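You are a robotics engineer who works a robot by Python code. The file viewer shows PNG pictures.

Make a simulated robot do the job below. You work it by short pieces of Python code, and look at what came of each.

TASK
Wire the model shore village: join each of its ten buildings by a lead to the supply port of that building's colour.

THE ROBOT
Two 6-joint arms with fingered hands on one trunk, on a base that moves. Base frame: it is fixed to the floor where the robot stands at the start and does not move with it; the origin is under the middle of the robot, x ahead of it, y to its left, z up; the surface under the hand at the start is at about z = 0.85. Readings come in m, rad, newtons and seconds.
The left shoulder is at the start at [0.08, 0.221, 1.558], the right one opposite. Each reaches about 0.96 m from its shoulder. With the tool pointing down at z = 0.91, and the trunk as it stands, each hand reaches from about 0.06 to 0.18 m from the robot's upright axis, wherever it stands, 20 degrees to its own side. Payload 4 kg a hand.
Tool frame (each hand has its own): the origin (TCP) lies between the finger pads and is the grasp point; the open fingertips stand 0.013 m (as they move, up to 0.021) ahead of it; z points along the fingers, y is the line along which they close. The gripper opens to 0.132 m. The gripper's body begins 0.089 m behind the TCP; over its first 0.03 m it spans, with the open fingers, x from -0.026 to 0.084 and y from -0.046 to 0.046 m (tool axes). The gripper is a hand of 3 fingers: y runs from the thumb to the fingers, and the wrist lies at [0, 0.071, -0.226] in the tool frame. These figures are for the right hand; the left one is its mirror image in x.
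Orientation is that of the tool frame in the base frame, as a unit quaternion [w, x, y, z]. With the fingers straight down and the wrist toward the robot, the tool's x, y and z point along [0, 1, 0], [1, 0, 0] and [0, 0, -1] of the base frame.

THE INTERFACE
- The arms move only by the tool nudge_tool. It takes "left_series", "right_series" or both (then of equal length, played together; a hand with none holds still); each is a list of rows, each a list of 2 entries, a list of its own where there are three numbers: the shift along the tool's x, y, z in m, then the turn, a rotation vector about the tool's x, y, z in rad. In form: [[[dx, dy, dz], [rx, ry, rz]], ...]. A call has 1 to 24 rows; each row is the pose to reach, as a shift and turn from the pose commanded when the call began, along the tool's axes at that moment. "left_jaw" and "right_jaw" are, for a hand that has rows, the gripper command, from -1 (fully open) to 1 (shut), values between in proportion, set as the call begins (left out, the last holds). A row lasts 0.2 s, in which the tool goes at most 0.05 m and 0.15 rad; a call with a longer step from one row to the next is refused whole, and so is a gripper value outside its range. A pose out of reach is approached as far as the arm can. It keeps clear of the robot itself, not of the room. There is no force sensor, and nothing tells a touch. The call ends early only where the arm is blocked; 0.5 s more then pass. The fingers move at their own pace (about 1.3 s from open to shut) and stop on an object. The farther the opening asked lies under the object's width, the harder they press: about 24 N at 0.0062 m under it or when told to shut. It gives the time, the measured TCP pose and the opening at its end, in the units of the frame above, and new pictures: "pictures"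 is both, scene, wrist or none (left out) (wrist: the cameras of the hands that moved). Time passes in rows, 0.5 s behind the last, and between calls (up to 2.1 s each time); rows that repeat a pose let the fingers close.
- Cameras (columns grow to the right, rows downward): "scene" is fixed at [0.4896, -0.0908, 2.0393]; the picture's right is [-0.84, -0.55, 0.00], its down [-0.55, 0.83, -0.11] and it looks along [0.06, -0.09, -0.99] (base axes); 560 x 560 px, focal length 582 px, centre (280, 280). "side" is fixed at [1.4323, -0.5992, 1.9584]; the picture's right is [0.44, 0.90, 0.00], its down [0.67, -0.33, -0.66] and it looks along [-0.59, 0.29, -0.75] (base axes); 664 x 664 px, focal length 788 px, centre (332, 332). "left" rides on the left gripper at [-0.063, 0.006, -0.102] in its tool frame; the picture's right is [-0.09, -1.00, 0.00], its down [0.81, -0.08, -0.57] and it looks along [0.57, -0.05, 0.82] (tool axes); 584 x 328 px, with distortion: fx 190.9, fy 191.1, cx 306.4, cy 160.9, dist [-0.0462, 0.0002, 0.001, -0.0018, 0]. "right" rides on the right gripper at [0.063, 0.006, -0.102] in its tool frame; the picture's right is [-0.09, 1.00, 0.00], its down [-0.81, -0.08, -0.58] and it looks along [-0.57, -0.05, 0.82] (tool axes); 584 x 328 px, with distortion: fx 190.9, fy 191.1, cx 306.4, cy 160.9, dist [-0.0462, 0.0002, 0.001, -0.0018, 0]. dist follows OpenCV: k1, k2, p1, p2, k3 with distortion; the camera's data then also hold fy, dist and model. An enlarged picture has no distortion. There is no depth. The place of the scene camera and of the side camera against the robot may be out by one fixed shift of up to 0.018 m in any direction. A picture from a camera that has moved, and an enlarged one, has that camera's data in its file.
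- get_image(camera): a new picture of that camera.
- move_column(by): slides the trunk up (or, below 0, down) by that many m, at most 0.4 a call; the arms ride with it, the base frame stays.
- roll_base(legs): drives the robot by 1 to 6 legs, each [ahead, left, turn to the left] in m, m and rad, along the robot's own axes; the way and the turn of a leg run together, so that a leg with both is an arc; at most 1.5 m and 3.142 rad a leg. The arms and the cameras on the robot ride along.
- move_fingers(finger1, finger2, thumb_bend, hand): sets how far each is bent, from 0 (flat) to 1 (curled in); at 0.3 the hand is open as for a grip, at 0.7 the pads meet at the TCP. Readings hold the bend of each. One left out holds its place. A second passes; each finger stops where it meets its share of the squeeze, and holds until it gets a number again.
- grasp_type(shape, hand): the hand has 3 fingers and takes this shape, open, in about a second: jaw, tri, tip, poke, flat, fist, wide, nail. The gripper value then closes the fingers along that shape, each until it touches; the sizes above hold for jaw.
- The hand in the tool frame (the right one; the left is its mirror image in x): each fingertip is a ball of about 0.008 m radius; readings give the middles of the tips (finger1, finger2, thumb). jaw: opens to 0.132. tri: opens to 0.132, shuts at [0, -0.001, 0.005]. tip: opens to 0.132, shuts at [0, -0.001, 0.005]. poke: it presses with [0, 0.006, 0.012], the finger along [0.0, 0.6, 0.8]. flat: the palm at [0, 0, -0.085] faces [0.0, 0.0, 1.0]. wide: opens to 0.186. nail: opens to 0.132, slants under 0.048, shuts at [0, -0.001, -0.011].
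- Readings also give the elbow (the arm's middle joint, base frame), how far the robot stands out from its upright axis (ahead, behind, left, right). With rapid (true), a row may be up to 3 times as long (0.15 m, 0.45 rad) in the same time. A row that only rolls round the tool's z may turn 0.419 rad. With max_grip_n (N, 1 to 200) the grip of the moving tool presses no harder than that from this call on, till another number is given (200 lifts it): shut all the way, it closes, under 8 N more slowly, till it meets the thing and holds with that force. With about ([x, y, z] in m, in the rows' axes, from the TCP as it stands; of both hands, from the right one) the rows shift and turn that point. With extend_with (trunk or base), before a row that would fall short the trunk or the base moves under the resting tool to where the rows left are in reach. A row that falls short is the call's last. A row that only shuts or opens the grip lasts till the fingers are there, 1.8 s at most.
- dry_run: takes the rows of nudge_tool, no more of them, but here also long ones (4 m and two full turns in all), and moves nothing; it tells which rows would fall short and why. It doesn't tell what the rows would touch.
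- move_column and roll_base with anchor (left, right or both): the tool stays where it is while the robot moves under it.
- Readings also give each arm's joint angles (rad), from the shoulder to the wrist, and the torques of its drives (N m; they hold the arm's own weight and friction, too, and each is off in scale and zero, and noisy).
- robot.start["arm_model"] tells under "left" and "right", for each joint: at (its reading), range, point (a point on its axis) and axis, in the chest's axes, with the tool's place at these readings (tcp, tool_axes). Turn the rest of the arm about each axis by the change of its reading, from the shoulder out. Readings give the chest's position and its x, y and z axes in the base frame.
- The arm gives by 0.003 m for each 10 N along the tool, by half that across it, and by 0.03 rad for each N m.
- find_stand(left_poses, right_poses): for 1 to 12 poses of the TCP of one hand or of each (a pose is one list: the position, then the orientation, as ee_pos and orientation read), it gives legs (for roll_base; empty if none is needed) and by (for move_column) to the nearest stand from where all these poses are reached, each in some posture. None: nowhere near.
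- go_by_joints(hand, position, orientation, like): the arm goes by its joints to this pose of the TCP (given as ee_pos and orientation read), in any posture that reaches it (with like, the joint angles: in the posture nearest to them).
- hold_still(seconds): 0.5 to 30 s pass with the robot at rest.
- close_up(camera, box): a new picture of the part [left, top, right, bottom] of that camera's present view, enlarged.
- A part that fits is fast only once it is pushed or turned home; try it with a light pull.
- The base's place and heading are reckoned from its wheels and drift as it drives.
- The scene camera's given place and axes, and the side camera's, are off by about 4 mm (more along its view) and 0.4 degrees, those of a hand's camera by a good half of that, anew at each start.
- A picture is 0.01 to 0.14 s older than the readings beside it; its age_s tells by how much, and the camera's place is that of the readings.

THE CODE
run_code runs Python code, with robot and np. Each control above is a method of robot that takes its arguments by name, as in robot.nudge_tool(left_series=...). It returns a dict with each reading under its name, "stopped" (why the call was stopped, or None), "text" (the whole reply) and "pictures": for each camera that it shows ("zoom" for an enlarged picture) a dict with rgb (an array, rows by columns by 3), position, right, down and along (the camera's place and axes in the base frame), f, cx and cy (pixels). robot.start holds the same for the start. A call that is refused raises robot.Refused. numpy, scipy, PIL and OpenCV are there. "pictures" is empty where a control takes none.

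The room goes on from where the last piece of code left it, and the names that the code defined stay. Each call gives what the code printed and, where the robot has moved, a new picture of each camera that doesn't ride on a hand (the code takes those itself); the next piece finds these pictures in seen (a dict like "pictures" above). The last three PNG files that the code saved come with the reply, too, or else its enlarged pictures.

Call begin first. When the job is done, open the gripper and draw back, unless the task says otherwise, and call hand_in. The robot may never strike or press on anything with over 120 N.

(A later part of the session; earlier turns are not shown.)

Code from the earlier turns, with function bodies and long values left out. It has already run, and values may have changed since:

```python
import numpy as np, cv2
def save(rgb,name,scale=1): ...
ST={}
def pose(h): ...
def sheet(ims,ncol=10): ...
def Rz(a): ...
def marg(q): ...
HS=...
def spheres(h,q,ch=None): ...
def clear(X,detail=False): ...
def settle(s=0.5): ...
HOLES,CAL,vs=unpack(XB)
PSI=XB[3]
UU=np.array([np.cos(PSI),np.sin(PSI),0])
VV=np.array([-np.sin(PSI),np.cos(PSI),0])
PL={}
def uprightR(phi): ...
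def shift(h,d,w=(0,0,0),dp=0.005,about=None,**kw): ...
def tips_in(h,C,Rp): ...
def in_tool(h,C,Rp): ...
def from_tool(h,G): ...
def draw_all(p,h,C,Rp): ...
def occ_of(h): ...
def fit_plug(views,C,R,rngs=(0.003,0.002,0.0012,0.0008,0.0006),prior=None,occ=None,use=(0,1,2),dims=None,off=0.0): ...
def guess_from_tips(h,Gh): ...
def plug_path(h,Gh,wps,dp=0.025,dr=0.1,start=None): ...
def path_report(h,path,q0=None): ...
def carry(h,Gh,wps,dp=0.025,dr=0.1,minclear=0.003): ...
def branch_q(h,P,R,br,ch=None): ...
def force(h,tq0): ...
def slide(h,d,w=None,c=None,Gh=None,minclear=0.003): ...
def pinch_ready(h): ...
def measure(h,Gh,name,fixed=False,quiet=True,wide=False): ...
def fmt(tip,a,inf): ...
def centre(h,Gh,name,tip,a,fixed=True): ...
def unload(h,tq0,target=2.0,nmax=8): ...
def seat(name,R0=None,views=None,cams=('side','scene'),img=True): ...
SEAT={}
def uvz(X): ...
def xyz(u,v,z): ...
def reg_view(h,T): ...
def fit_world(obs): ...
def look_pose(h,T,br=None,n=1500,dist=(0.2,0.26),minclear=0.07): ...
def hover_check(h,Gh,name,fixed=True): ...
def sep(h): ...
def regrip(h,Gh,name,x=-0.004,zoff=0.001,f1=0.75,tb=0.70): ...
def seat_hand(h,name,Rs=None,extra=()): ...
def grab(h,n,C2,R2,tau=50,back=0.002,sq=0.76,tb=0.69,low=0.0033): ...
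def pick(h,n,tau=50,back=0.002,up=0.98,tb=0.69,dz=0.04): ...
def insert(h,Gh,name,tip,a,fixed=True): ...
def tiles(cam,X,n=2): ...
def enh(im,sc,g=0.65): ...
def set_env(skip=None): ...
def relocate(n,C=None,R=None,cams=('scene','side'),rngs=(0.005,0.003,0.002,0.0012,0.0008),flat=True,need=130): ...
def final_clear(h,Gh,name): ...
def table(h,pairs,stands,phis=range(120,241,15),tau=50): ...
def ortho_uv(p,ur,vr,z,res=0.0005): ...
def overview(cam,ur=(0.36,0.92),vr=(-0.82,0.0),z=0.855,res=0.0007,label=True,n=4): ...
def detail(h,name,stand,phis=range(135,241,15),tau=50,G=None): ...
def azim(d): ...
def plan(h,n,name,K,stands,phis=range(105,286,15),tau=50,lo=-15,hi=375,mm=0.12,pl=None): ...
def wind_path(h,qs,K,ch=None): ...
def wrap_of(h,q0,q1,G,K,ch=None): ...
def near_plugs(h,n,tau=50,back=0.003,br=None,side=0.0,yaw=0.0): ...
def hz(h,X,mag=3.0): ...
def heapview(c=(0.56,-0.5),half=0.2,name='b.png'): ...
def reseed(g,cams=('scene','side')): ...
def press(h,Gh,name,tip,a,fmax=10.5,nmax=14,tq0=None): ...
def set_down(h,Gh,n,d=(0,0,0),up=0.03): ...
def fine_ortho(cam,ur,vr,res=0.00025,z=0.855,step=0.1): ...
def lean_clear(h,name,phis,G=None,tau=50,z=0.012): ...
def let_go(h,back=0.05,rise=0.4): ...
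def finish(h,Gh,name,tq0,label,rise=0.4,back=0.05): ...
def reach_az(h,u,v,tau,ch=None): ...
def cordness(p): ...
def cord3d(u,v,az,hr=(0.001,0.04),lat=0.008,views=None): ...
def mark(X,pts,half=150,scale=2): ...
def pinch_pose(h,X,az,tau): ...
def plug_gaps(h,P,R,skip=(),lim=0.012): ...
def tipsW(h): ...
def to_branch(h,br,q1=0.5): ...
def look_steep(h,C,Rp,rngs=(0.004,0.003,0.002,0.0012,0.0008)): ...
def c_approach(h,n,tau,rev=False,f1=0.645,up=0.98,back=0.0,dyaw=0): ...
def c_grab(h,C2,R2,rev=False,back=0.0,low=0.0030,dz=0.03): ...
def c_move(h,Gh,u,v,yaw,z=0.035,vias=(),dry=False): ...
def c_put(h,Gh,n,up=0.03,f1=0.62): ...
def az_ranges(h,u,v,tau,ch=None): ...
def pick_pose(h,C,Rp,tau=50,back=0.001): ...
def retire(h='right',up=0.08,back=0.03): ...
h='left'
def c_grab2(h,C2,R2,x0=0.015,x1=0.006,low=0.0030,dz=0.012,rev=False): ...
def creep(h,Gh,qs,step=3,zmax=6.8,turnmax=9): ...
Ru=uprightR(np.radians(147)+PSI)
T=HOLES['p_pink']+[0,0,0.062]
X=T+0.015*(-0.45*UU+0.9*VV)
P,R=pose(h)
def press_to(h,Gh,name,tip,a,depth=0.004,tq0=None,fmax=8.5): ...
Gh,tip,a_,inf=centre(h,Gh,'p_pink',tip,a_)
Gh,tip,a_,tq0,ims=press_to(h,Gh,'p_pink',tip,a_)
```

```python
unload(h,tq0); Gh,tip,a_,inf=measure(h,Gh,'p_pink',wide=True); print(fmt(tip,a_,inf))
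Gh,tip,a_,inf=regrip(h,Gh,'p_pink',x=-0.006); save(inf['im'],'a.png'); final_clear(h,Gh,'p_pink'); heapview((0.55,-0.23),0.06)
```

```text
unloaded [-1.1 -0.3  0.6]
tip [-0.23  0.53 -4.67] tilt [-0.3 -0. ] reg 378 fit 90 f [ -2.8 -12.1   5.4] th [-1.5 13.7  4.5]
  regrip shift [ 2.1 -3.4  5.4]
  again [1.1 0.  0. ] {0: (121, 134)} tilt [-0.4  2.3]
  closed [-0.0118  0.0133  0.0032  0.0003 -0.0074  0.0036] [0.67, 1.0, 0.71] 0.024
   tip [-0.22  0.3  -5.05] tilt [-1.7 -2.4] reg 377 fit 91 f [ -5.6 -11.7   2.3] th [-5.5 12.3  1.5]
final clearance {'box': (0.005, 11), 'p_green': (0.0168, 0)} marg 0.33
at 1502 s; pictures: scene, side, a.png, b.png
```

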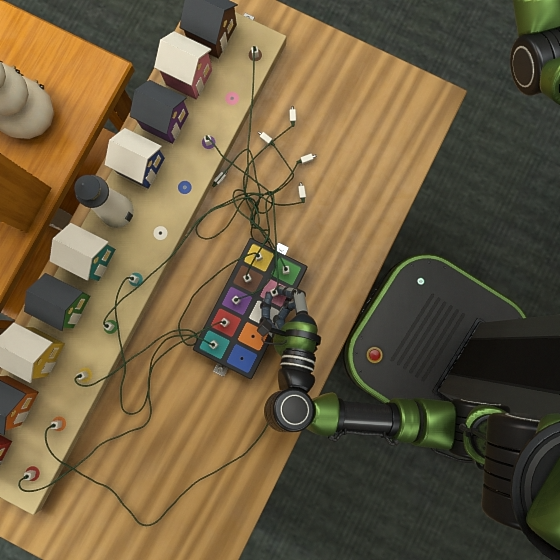

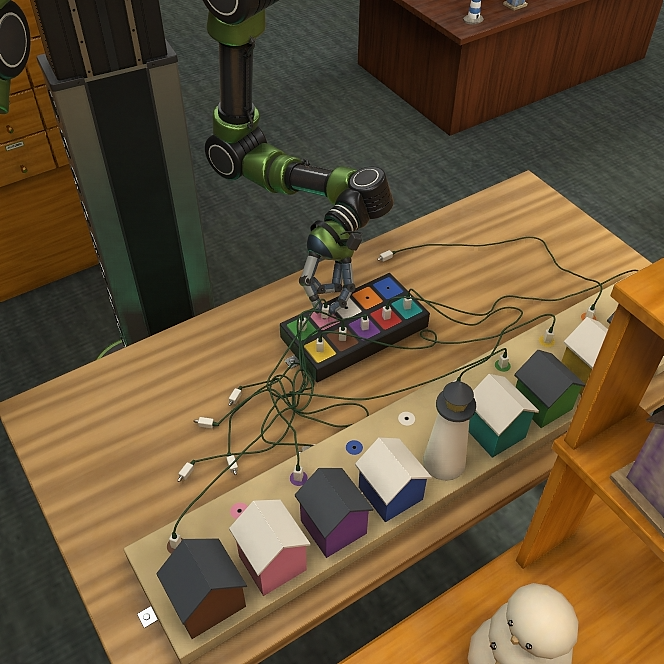

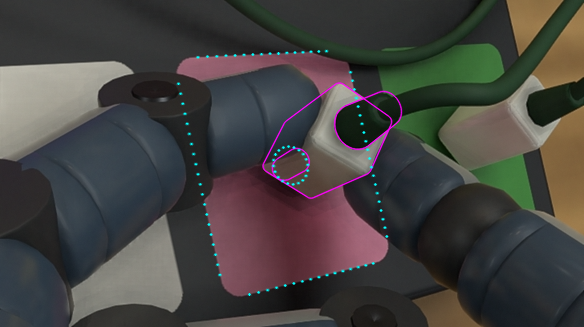

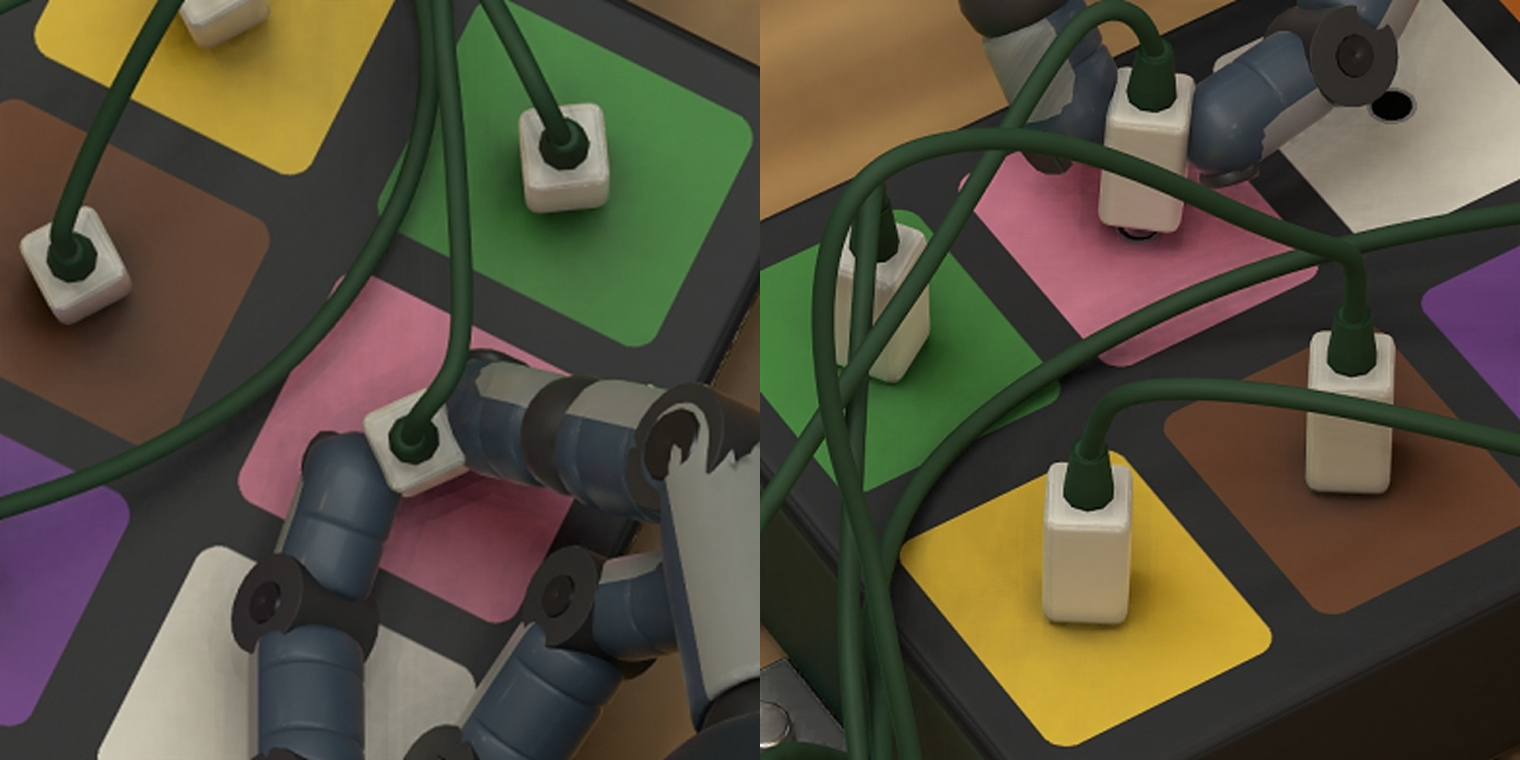

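```python
Gh,tip,a_,tq0,ims,res=press(h,Gh,'p_pink',tip,a_,tq0=tq0); save(ims[-1],'a.png')
r=seat('p_pink',from_tool(h,Gh)[1]); save(r,'b.png')
```

```text
0 F [ 2.  -0.9  6.5] tip [-0.17  0.57 -5.13] tilt [-0.4 -1.4] reg 384 fit 95 f [ -4.8 -11.7   2.1] th [-5.3 12.3  1.2] 0.024
   1 F [ 1.  -0.1  9.9] tip [-0.14  0.39 -5.95] tilt [-0.6 -1.1] reg 374 fit 104 f [ -4.3 -12.1   2. ] th [-5.5 13.2  0.2] 0.0255
   2 F [1.5 0.1 8.2] tip [-0.06  0.28 -9.5 ] tilt [ 0.2 -0.6] reg 385 fit 106 f [ -4.3 -12.1   2.1] th [-5.9 13.3  0.2] 0.0255
   3 F [3.6 3.9 6.1] tip [-0.18  0.77 -9.42] tilt [0.8 2.5] reg 373 fit 106 f [ -3.1 -11.3   0.6] th [-4.3 12.9 -1. ] 0.0242
   4 F [ 2.1  2.9 10.3] tip [-0.14  0.48 -9.63] tilt [0.3 0.6] reg 374 fit 105 f [ -3.1 -11.1   1.7] th [-3.9 14.  -0.7] 0.0252
   5 F [ 2.5  1.  12.9] tip [-0.19  0.49 -9.63] tilt [-0.   0.6] reg 364 fit 108 f [ -2.8 -11.1   0.6] th [-3.6 13.9 -0.7] 0.0251
   -> home
p_pink centre height 12.31 lowest edge 0.29 tilt 0.2 xy [-0.3 -0. ] {0: (102, 148), 1: (90, 118)}
at 1508 s; pictures: scene, side, a.png, b.png
```

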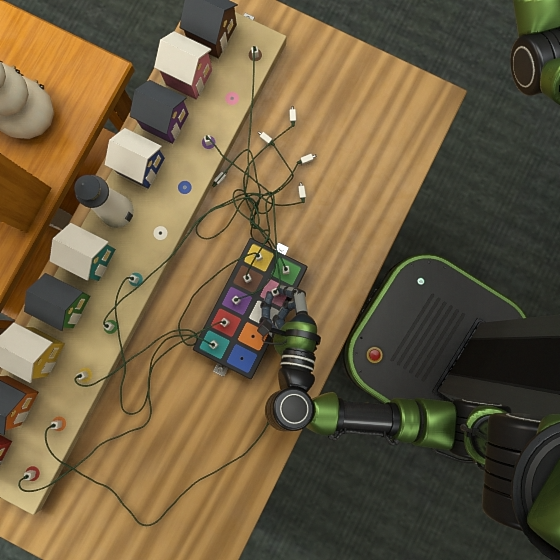

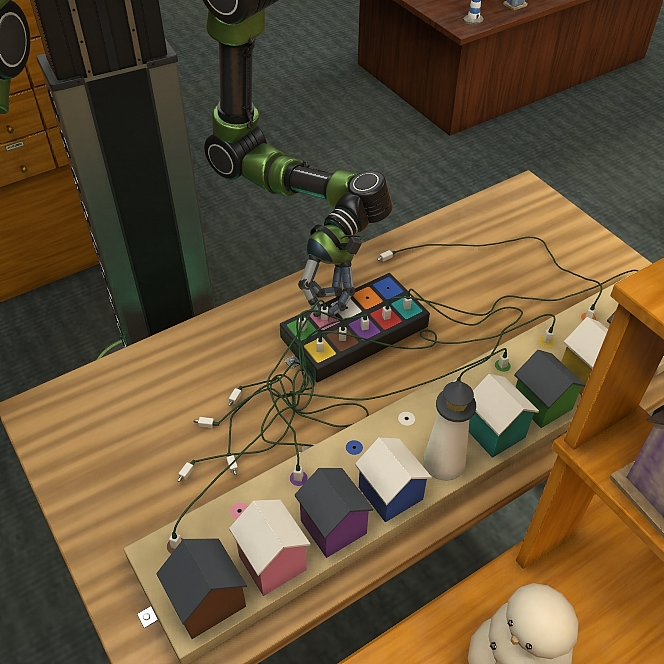

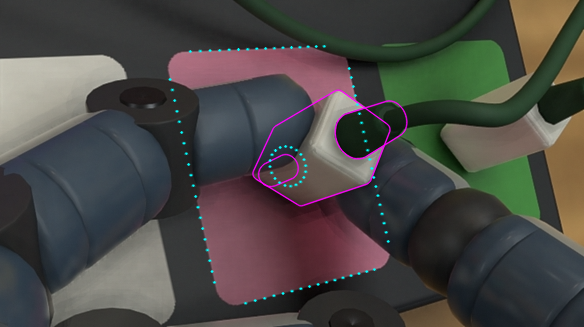

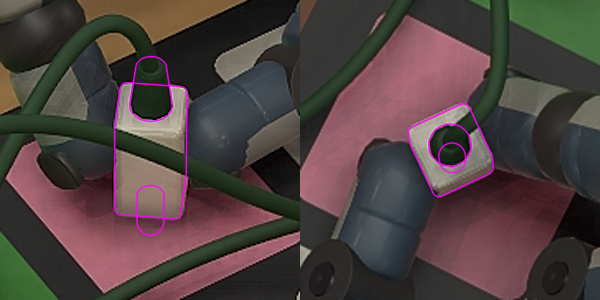

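```python
r=finish(h,Gh,'p_pink',tq0,'B2',rise=0.5)
slide(h,np.array([0,0,0.07])+0.02*VV); settle()
save(fine_ortho('scene',(0.50,0.82),(-0.64,-0.16),res=0.00035),'a.png'); save(fine_ortho('side',(0.50,0.82),(-0.64,-0.16),res=0.00035),'b.png')
```

```text
unloaded [-1.4 -1.4 -0.7]
  pull [-3.   0.4 -4. ] tip [-0.54  0.32 -8.89] tilt [-4. -2.] reg 365 fit 110 f [ -4.1 -11.7   0.8] th [-3.6 12.1 -0.6]
  reg [0.5 0.2 0.4] {'p_purple': 71, 'p_brown': 71, 'p_yellow': 88, 'p_white': 62, 'p_pink': 113, 'p_green': 85, 'p_teal': 17, 'p_red': 55, 'p_blue': 27, 'p_orange': 55}
p_pink centre height 13.13 lowest edge 0.99 tilt 1.1 xy [0.1 0.6] {0: (111, 125)}
at 1522 s; pictures: scene, side, a.png, b.png
```

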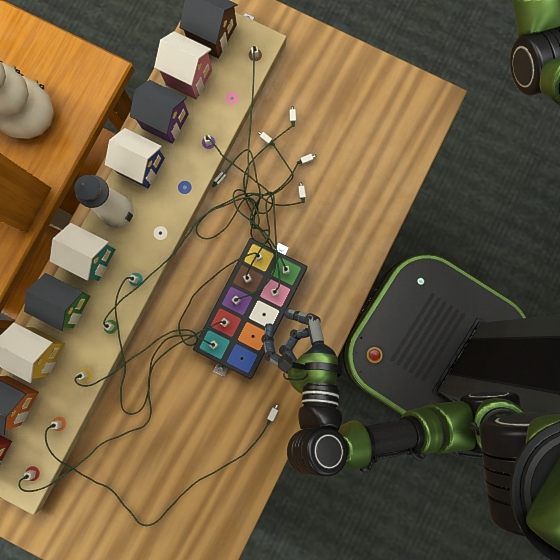

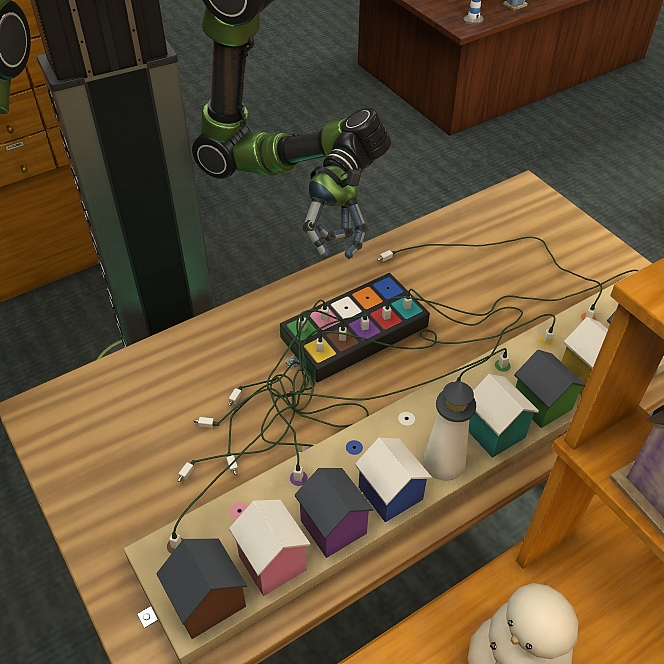

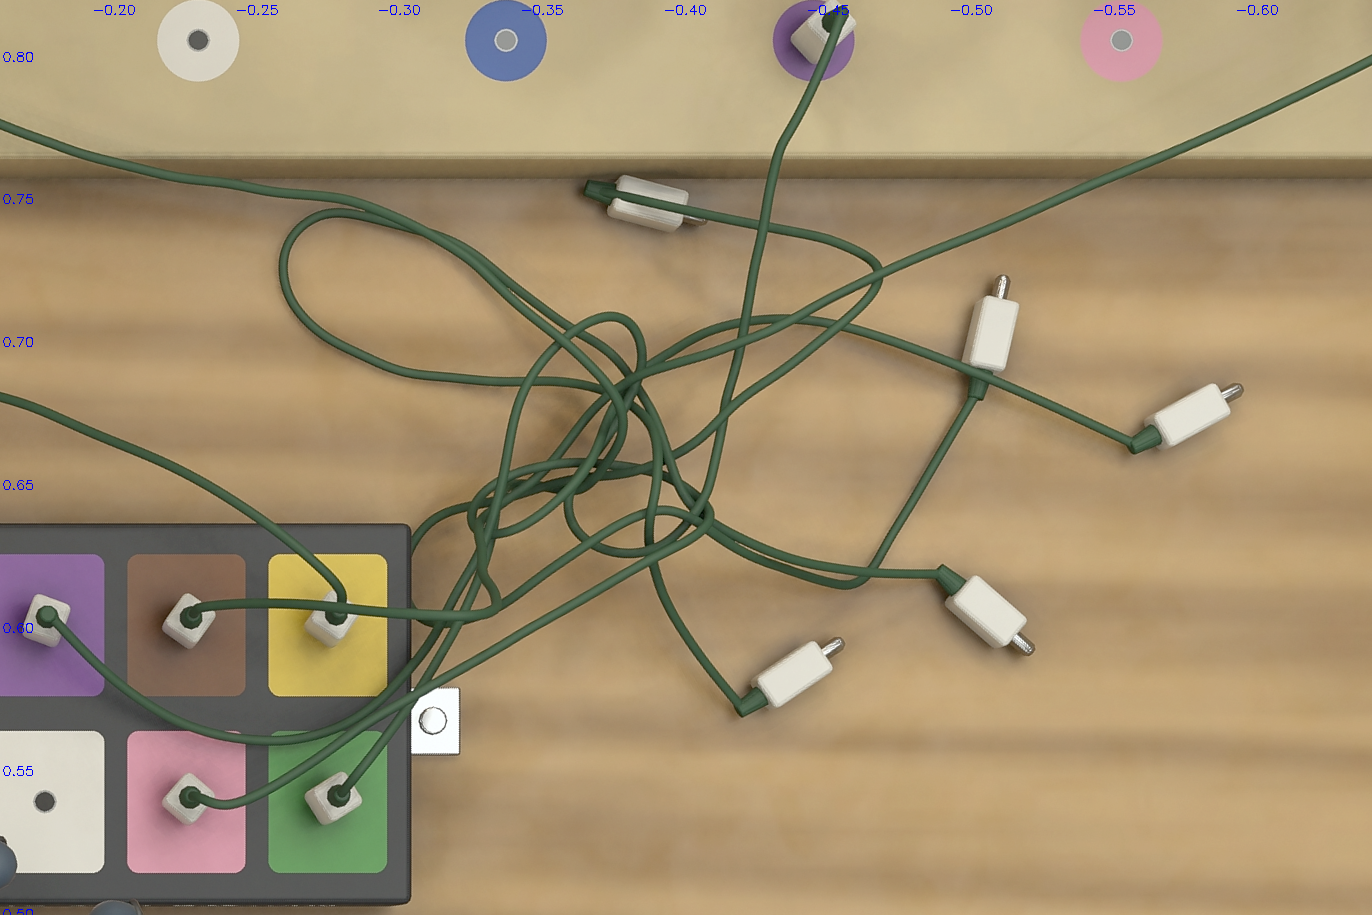

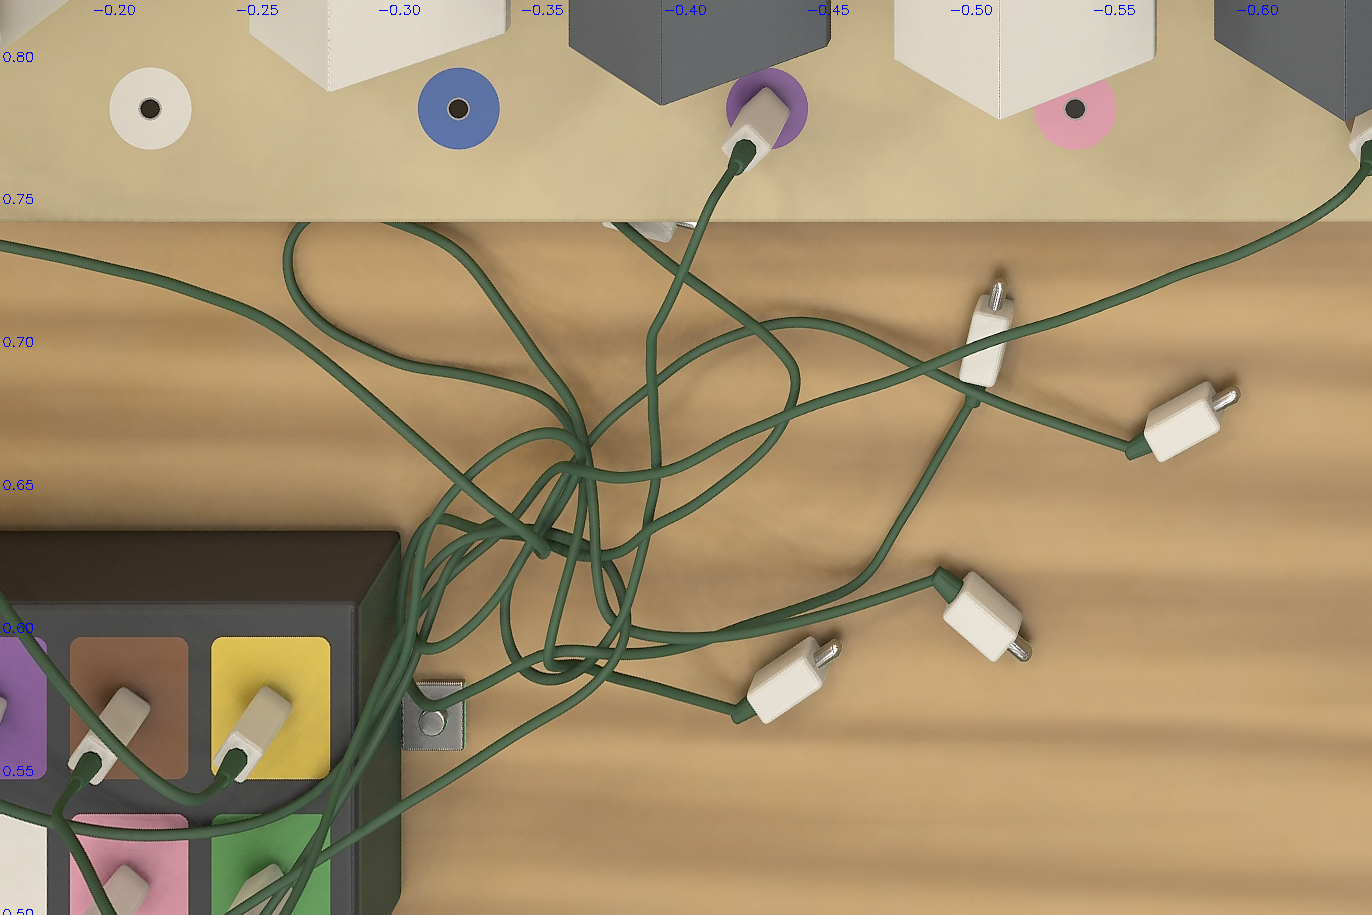

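```python
seat('p_pink',SEAT['p_pink'][1]); seat('p_green',SEAT['p_green'][1])
save(reseed({'B1':(0.675,-0.576,-58),'C1':(0.606,-0.504,-132),'C2':(0.584,-0.437,-58),'A1':(0.703,-0.507,-11),'A2':(0.748,-0.386,-101)}),'a.png')
for tau in(0,15,30):
    for (u,v) in[(0.584,-0.437),(0.47,-0.62),(0.56,-0.74)]:
        print(tau,u,v,end=' '); az_ranges('left',u,v,tau)
```

```text
p_pink centre height 12.87 lowest edge 0.8 tilt 0.5 xy [0.1 0.3] {0: (106, 148), 1: (95, 117)}
p_green centre height 12.35 lowest edge 0.08 tilt 2.5 xy [ 0.5 -0.2] {0: (81, 128), 1: (92, 126)}
B1 uvz [ 0.6739 -0.5746  0.8571] yaw(uv) -61.4 pitch,roll [0.3 1.7] {0: (161, 199), 1: (183, 201)}
C1 uvz [ 0.6058 -0.5042  0.8569] yaw(uv) -131.1 pitch,roll [ 0.2 -1.2] {0: (163, 204), 1: (155, 205)}
C2 uvz [ 0.5835 -0.4363  0.8568] yaw(uv) -56.2 pitch,roll [-0.8  1.4] {0: (136, 196), 1: (170, 192)}
A1 uvz [ 0.7021 -0.5057  0.857 ] yaw(uv) -13.3 pitch,roll [-0.5 -1.2] {0: (138, 185), 1: (111, 170)}
A2 uvz [ 0.7483 -0.3861  0.8573] yaw(uv) -104.5 pitch,roll [-0.1 -2.1] {0: (159, 199), 1: (46, 67)}
0 0.584 -0.437 0 0.47 -0.62 0 0.56 -0.74 15 0.584 -0.437 15 0.47 -0.62 15 0.56 -0.74 30 0.584 -0.437 30 0.47 -0.62 30 0.56 -0.74
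at 1522 s; pictures: a.png
```

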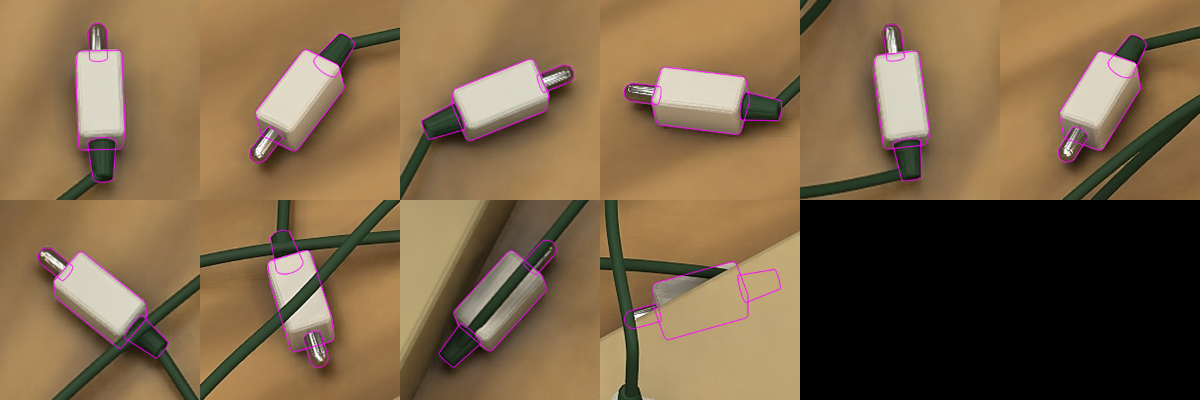

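```python
for tau in(0,15,30):
    for (u,v) in[(0.584,-0.437),(0.47,-0.62),(0.56,-0.74)]:
        print(tau,u,v,az_ranges('left',u,v,tau,None))
P,R=pick_pose(h,*PL['C2'],20,0.0); q=branch_q(h,P,R,'A'); print(np.round(q,2),plug_gaps(h,P,R,skip=('C2',)),np.round(clear(spheres(h,q))[:22],3))
print(np.round(uvz(spheres(h,q)[:16,:3]),3))
```

```text
0 0.584 -0.437 A[[-90, -60], [120, 195], [225, 295]] B[[-90, -60], [120, 175], [240, 295]]
0 0.47 -0.62 A[[-90, -70], [90, 175], [200, 290]] B[[-90, -70], [90, 155], [220, 290]]
0 0.56 -0.74 A[[160, 175], [200, 205]] B[[160, 160]]
15 0.584 -0.437 A[[-90, -45], [130, 195], [225, 295]] B[[-90, -45], [130, 195], [270, 295]]
15 0.47 -0.62 A[[-90, -60], [95, 170], [205, 295]] B[[-90, -60], [95, 170], [245, 295]]
15 0.56 -0.74 A[[225, 245]] B[[240, 245]]
30 0.584 -0.437 A[[-90, -25], [135, 190], [225, 295]] B[[-70, -25], [135, 220], [290, 295]]
30 0.47 -0.62 A[[-90, -45], [130, 170], [205, 295]] B[[-90, -45], [130, 200], [270, 295]]
30 0.56 -0.74 A[[-90, -50], [225, 295]] B[[-90, -50], [265, 295]]
[-0.57  0.25  1.7  -0.6  -1.72 -1.46] {} [0.001 0.012 0.028 0.051 0.079 0.001 0.012 0.038 0.061 0.084 0.032 0.041 0.067 0.081 0.076 0.103 0.129 0.159 0.111 0.116 0.141 0.144]
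[[ 0.597 -0.425  0.86 ]
 [ 0.601 -0.409  0.873]
 [ 0.605 -0.389  0.893]
 [ 0.597 -0.387  0.916]
 [ 0.586 -0.387  0.946]
 [ 0.571 -0.446  0.86 ]
 [ 0.56  -0.456  0.874]
 [ 0.547 -0.46   0.904]
 [ 0.546 -0.447  0.926]
 [ 0.545 -0.432  0.951]
 [ 0.595 -0.431  0.895]
 [ 0.576 -0.457  0.907]
 [ 0.571 -0.449  0.932]
 [ 0.566 -0.405  0.974]
 [ 0.506 -0.38   0.948]
 [ 0.524 -0.388  0.966]]
at 1522 s; pictures: none, as the robot has not moved
```

```python
pts=[]
for (u,v,az) in [(0.588,-0.325,-62),(0.603,-0.35,-62),(0.617,-0.376,-62),(0.63,-0.398,-60)]:
    X,s=cord3d(u,v,az,hr=(0.01,0.09),lat=0.005); pts.append(X); print(np.round(uvz(X),3),round(s,2))
pts=np.array(pts)
for tau in(0,10,20):
  for dy in(0,-12):
    P,R=pick_pose(h,PL['C2'][0],Rz(np.radians(dy))@PL['C2'][1],tau,0.0); q=branch_q(h,P,R,'A')
    if q is None: print(tau,dy,None); continue
    S=spheres(h,q); d=np.linalg.norm(S[:16,None,:3]-pts[None],axis=2).min(1)-S[:16,3]; print(tau,dy,round(marg(q),2),np.round(d[[0,1,2,3,10]],3))
```

```text
[ 0.582 -0.314  0.927] 0.62
[ 0.596 -0.337  0.926] 0.54
[ 0.61  -0.362  0.922] 0.51
[ 0.622 -0.384  0.92 ] 0.5
0 0 0.09 [0.069 0.046 0.013 0.011 0.055]
0 -12 0.21 [0.07  0.047 0.016 0.014 0.058]
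10 0 0.18 [0.069 0.047 0.015 0.008 0.051]
10 -12 0.29 [0.07  0.047 0.015 0.006 0.054]
20 0 0.29 [0.07  0.048 0.019 0.011 0.048]
20 -12 0.4 [0.071 0.048 0.016 0.003 0.049]
at 1522 s; pictures: 3675_zoom.png, 3676_zoom.png, 3677_zoom.png
```

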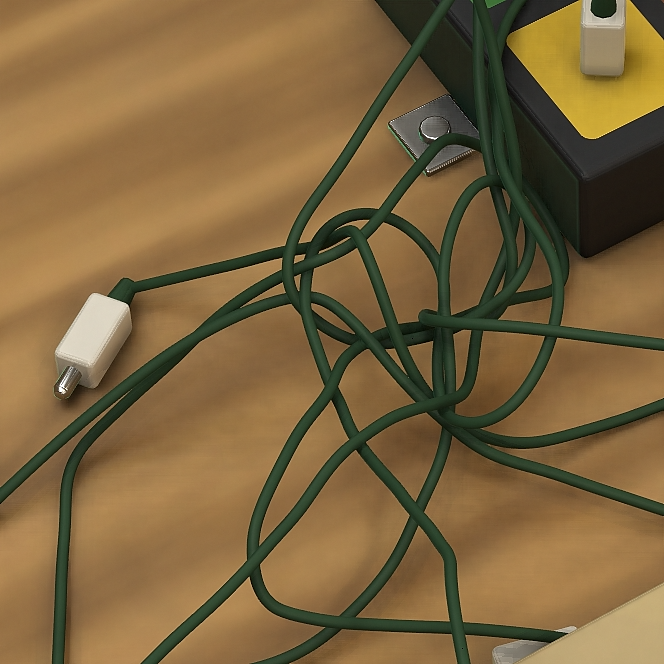

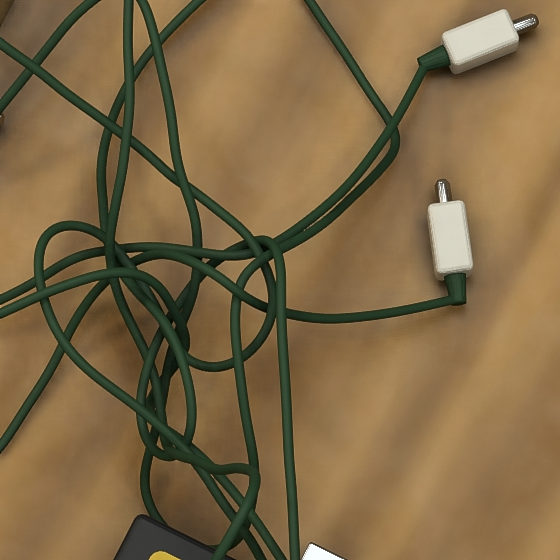

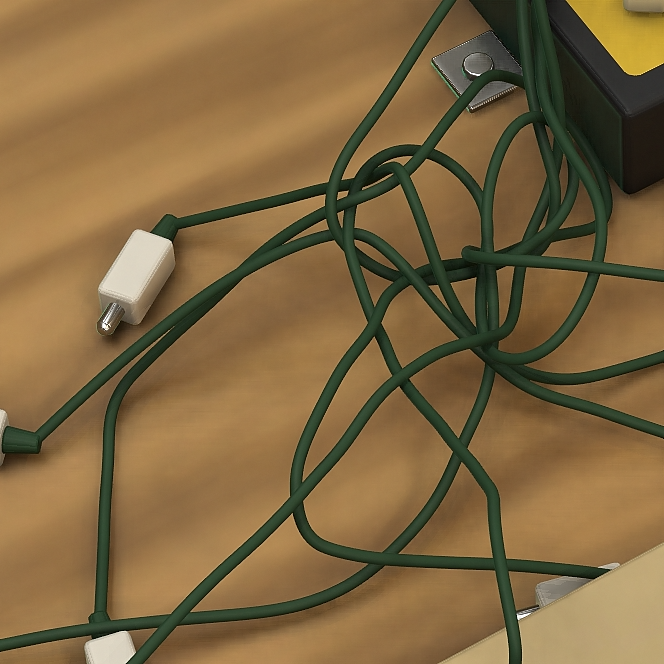

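```python
C2_,R2_,im=c_approach(h,'C2',20,up=1.02,back=0.0)
Gh,ims=c_grab(h,C2_,R2_,low=0.0024,dz=0.012); save(sheet([im]+ims,2),'a.png')
```

```text
gaps {}
approach: fit-map [-0.2  1.2  0.6] [-3.3  1.2  0. ] {0: (147, 175)} tips [[  3.5 -17.1  17.8]
 [  0.6  14.4  18.7]]
  down [[  1.6 -15.9   3.2]
 [ -1.6  15.6   4. ]] {0: (139, 163)}
  sep 0.0244 0.0244
  held [[  0.9 -11.    3.7]
 [ -1.6  13.3   4.7]] {0: (111, 129)} axis [ 0.55 -0.84  0.03]
at 1542 s; pictures: scene, side, a.png
```

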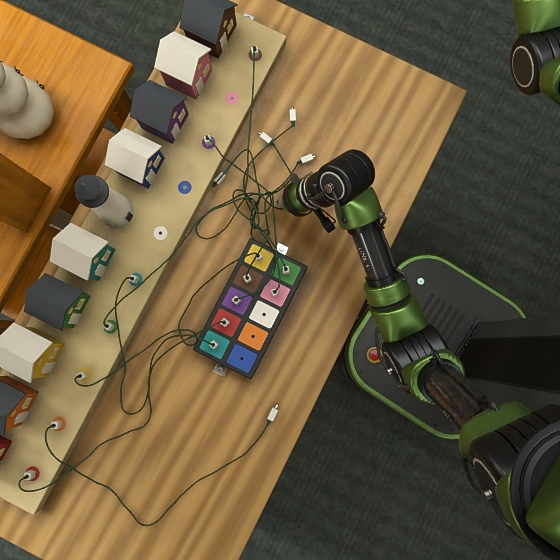

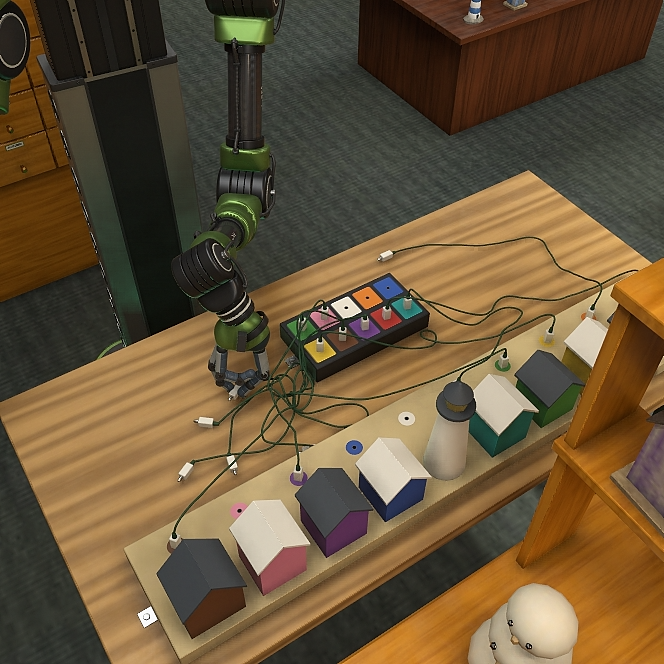

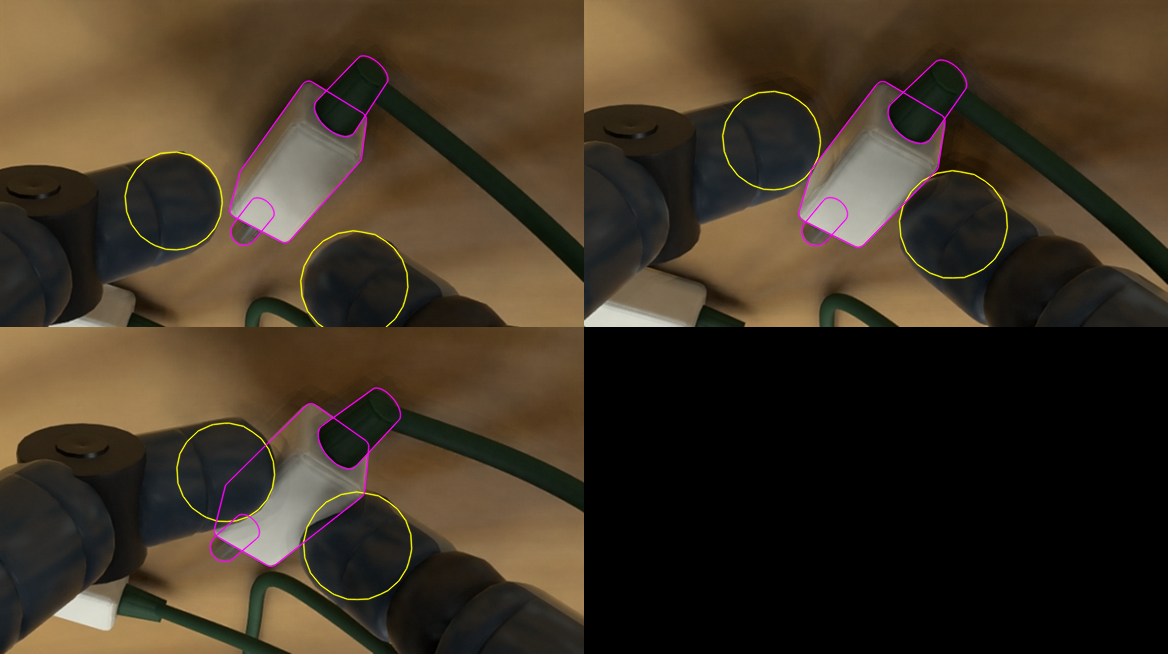

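```python
def held(h,Gh):
    G0=guess_from_tips(h,Gh); C,Rp=from_tool(h,G0); z=hz(h,C,4); C0=C.copy()
    C,Rp,inf=fit_plug([z],C,Rp,(0.003,0.002,0.0012,0.0008),occ=occ_of(h),prior=lambda c,r:[(c[2]-C0[2])/0.001]); print('  held',np.round(tips_in(h,C,Rp)[[0,2]]*1000,1).tolist(),inf['per'],'axis',np.round(Rp[:,0],2),sep(h))
    return in_tool(h,C,Rp),draw_all(z,h,C,Rp)
c_move(h,Gh,0.55,-0.465,255,z=0.016); G1,im1=held(h,Gh)
c_move(h,Gh,0.515,-0.52,235,z=0.016); G2,im2=held(h,Gh)
save(np.hstack([im1,im2]),'a.png'); heapview((0.63,-0.42),0.22)
```

```text
carry True {'n': 8, 'margin': 0.304, 'clear': (0.0132, 'table', 0), 'plug': 0.0093, 'armarm': 0.268, 'minq5': 1.44} [-0.57  0.19  1.82 -0.34 -1.44 -2.11]
  held [[1.1, -10.9, 3.2], [-1.4, 13.4, 4.7]] {0: (114, 137)} axis [-0.16 -0.99 -0.01] 0.0244
carry True {'n': 5, 'margin': 0.581, 'clear': (0.0164, 'table', 5), 'plug': 0.0131, 'armarm': 0.229, 'minq5': 1.37} [-0.65  0.23  1.77 -0.19 -1.37 -2.34]
  held [[1.3, -10.8, 3.1], [-1.2, 13.4, 4.6]] {0: (120, 139)} axis [-0.48 -0.88 -0.03] 0.0244
at 1546 s; pictures: scene, side, a.png, b.png
```

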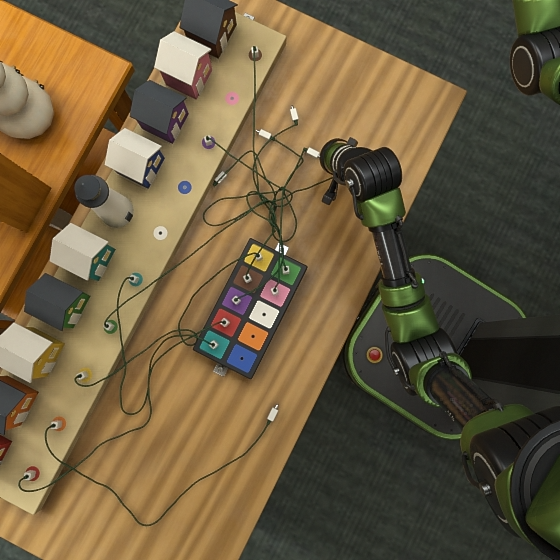

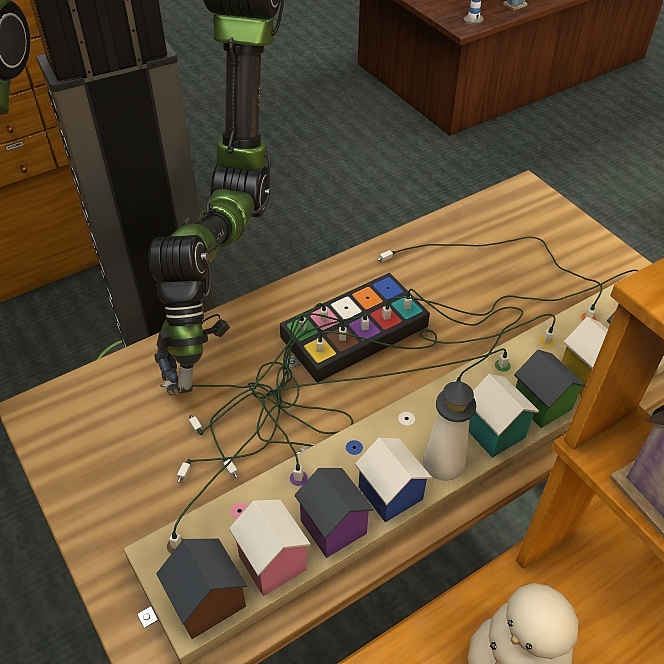

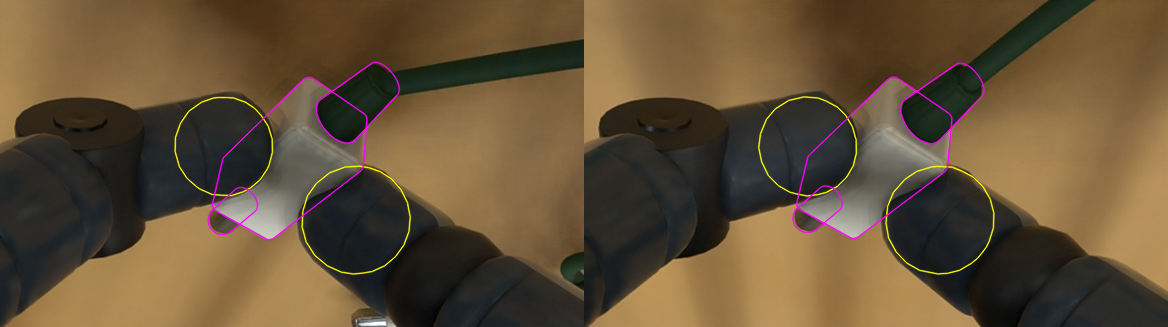

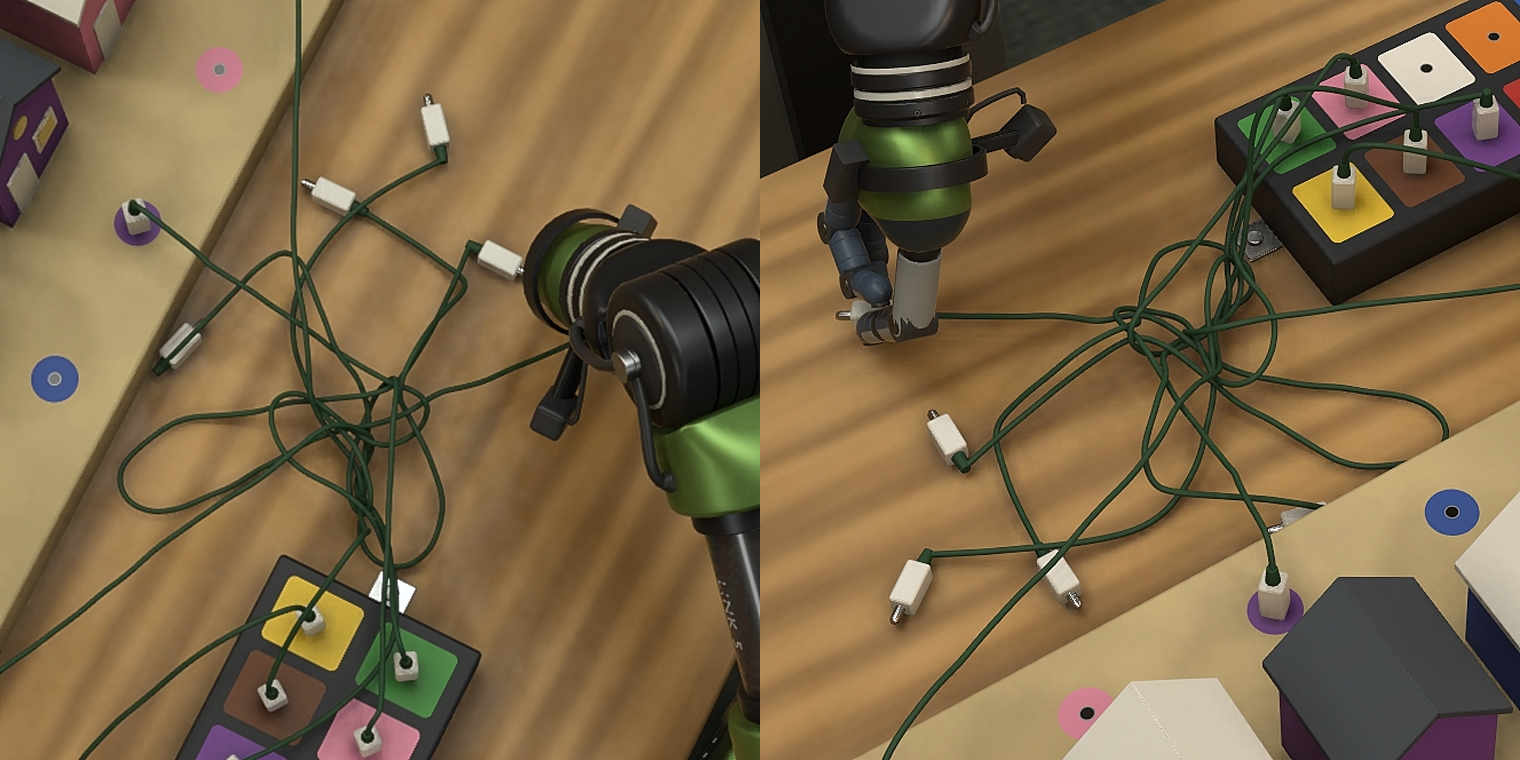

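```python
tq=ST[h+'_joint torques']
c_move(h,Gh,0.495,-0.555,235,z=0.02); G2,im2=held(h,Gh); print(np.round(force(h,tq),1))
save(im2,'a.png'); heapview((0.63,-0.42),0.22)
```

```text
carry True {'n': 3, 'margin': 0.625, 'clear': (0.0194, 'table', 5), 'plug': 0.0161, 'armarm': 0.189, 'minq5': 1.38} [-0.74  0.26  1.74 -0.24 -1.38 -2.26]
  held [[1.2, -10.9, 3.3], [-1.3, 13.3, 4.7]] {0: (121, 138)} axis [-0.49 -0.87 -0.03] 0.0244
[-0.4  0.2 -0.5]
at 1548 s; pictures: scene, side, a.png, b.png
```

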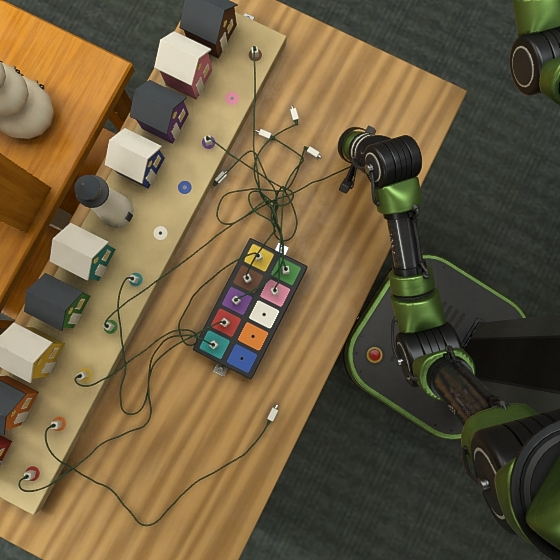

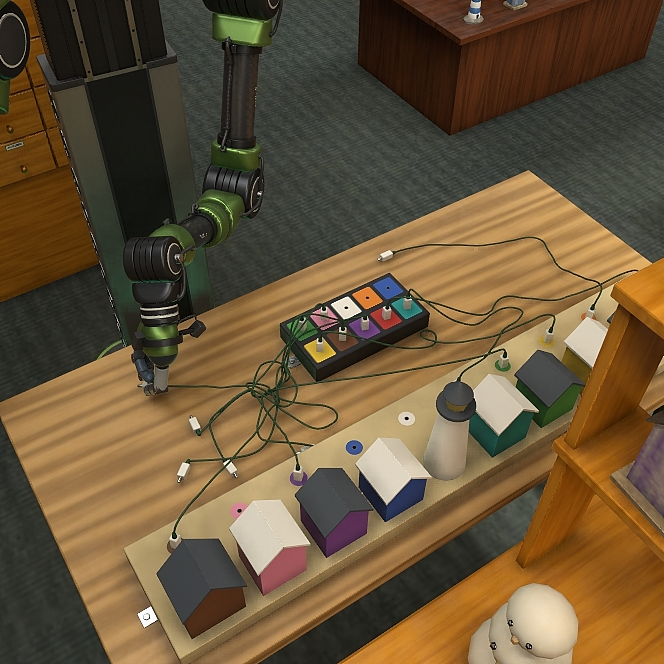

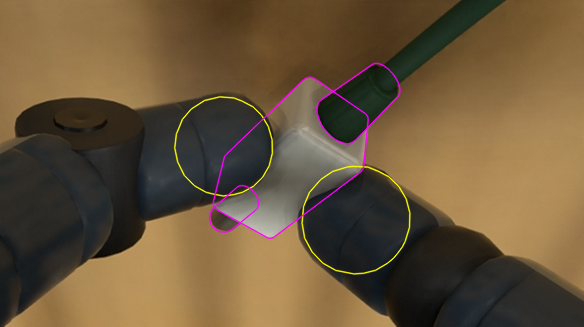

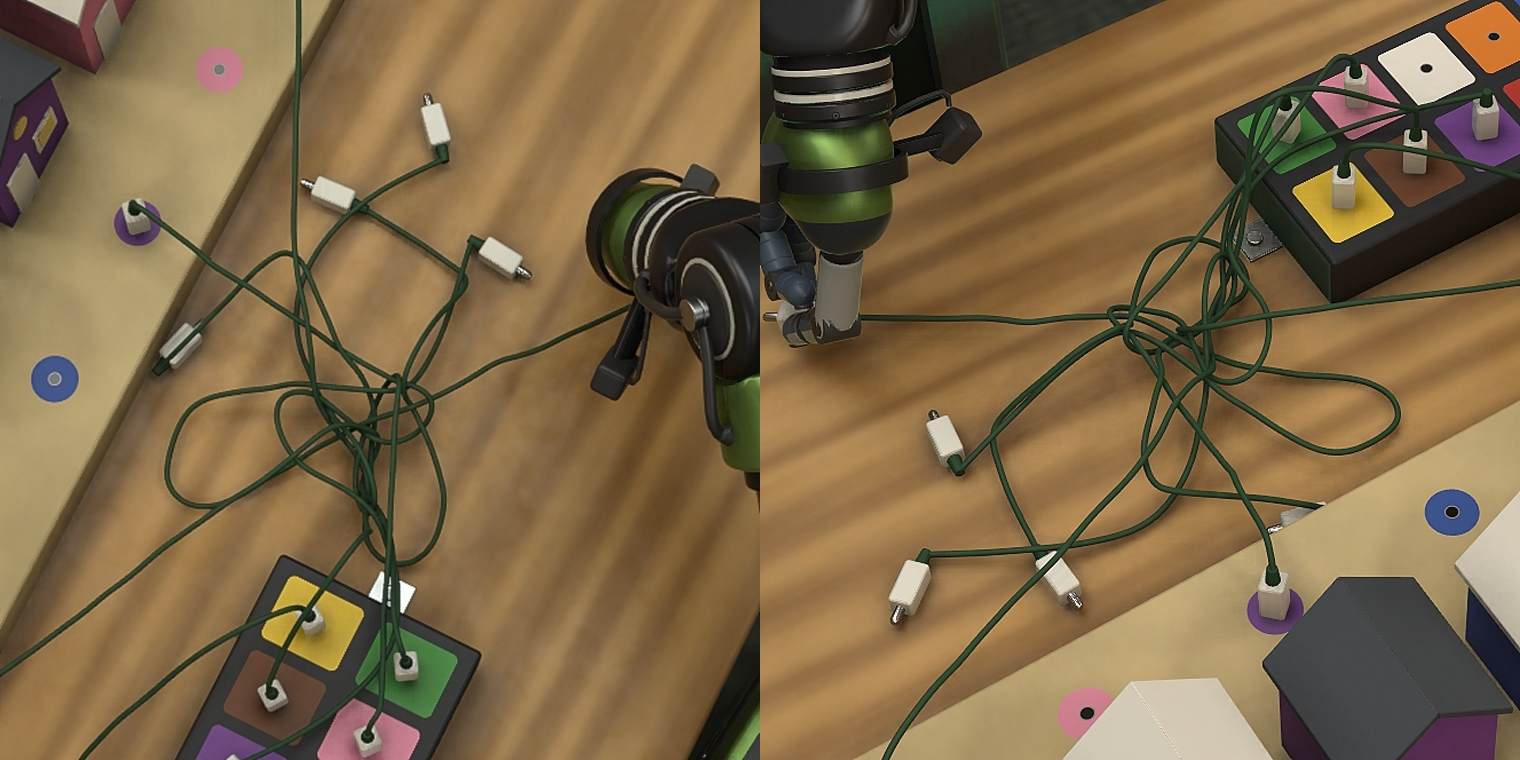

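```python
c_move(h,Gh,0.47,-0.605,238,z=0.02); G2,im2=held(h,Gh); print(np.round(force(h,tq),1))
c_move(h,Gh,0.45,-0.655,240,z=0.02); G2,im2=held(h,Gh); print(np.round(force(h,tq),1))
c_move(h,Gh,0.43,-0.72,240,z=0.02,dry=True)
heapview((0.63,-0.42),0.16)
```

```text
carry True {'n': 4, 'margin': 0.607, 'clear': (0.0178, 'table', 5), 'plug': 0.0146, 'armarm': 0.13, 'minq5': 1.38} [-0.85  0.32  1.66 -0.34 -1.4  -2.1 ]
  held [[1.2, -10.9, 3.4], [-1.3, 13.4, 4.6]] {0: (112, 138)} axis [-0.44 -0.9  -0.02] 0.0244
[-0.4  0.5 -1. ]
carry True {'n': 4, 'margin': 0.598, 'clear': (0.0193, 'table', 5), 'plug': 0.016, 'armarm': 0.074, 'minq5': 1.4} [-0.95  0.4   1.54 -0.4  -1.41 -1.98]
  held [[0.9, -11.1, 3.5], [-1.6, 13.1, 5.1]] {0: (114, 135)} axis [-0.4  -0.92 -0.03] 0.0244
[-1.1  0.3 -2.7]
carry True {'n': 5, 'margin': 0.6, 'clear': (0.0204, 'table', 5), 'plug': 0.0171, 'armarm': 0.01, 'minq5': 1.37} [-1.03  0.54  1.32 -0.45 -1.37 -1.87]
at 1552 s; pictures: scene, side, b.png
```

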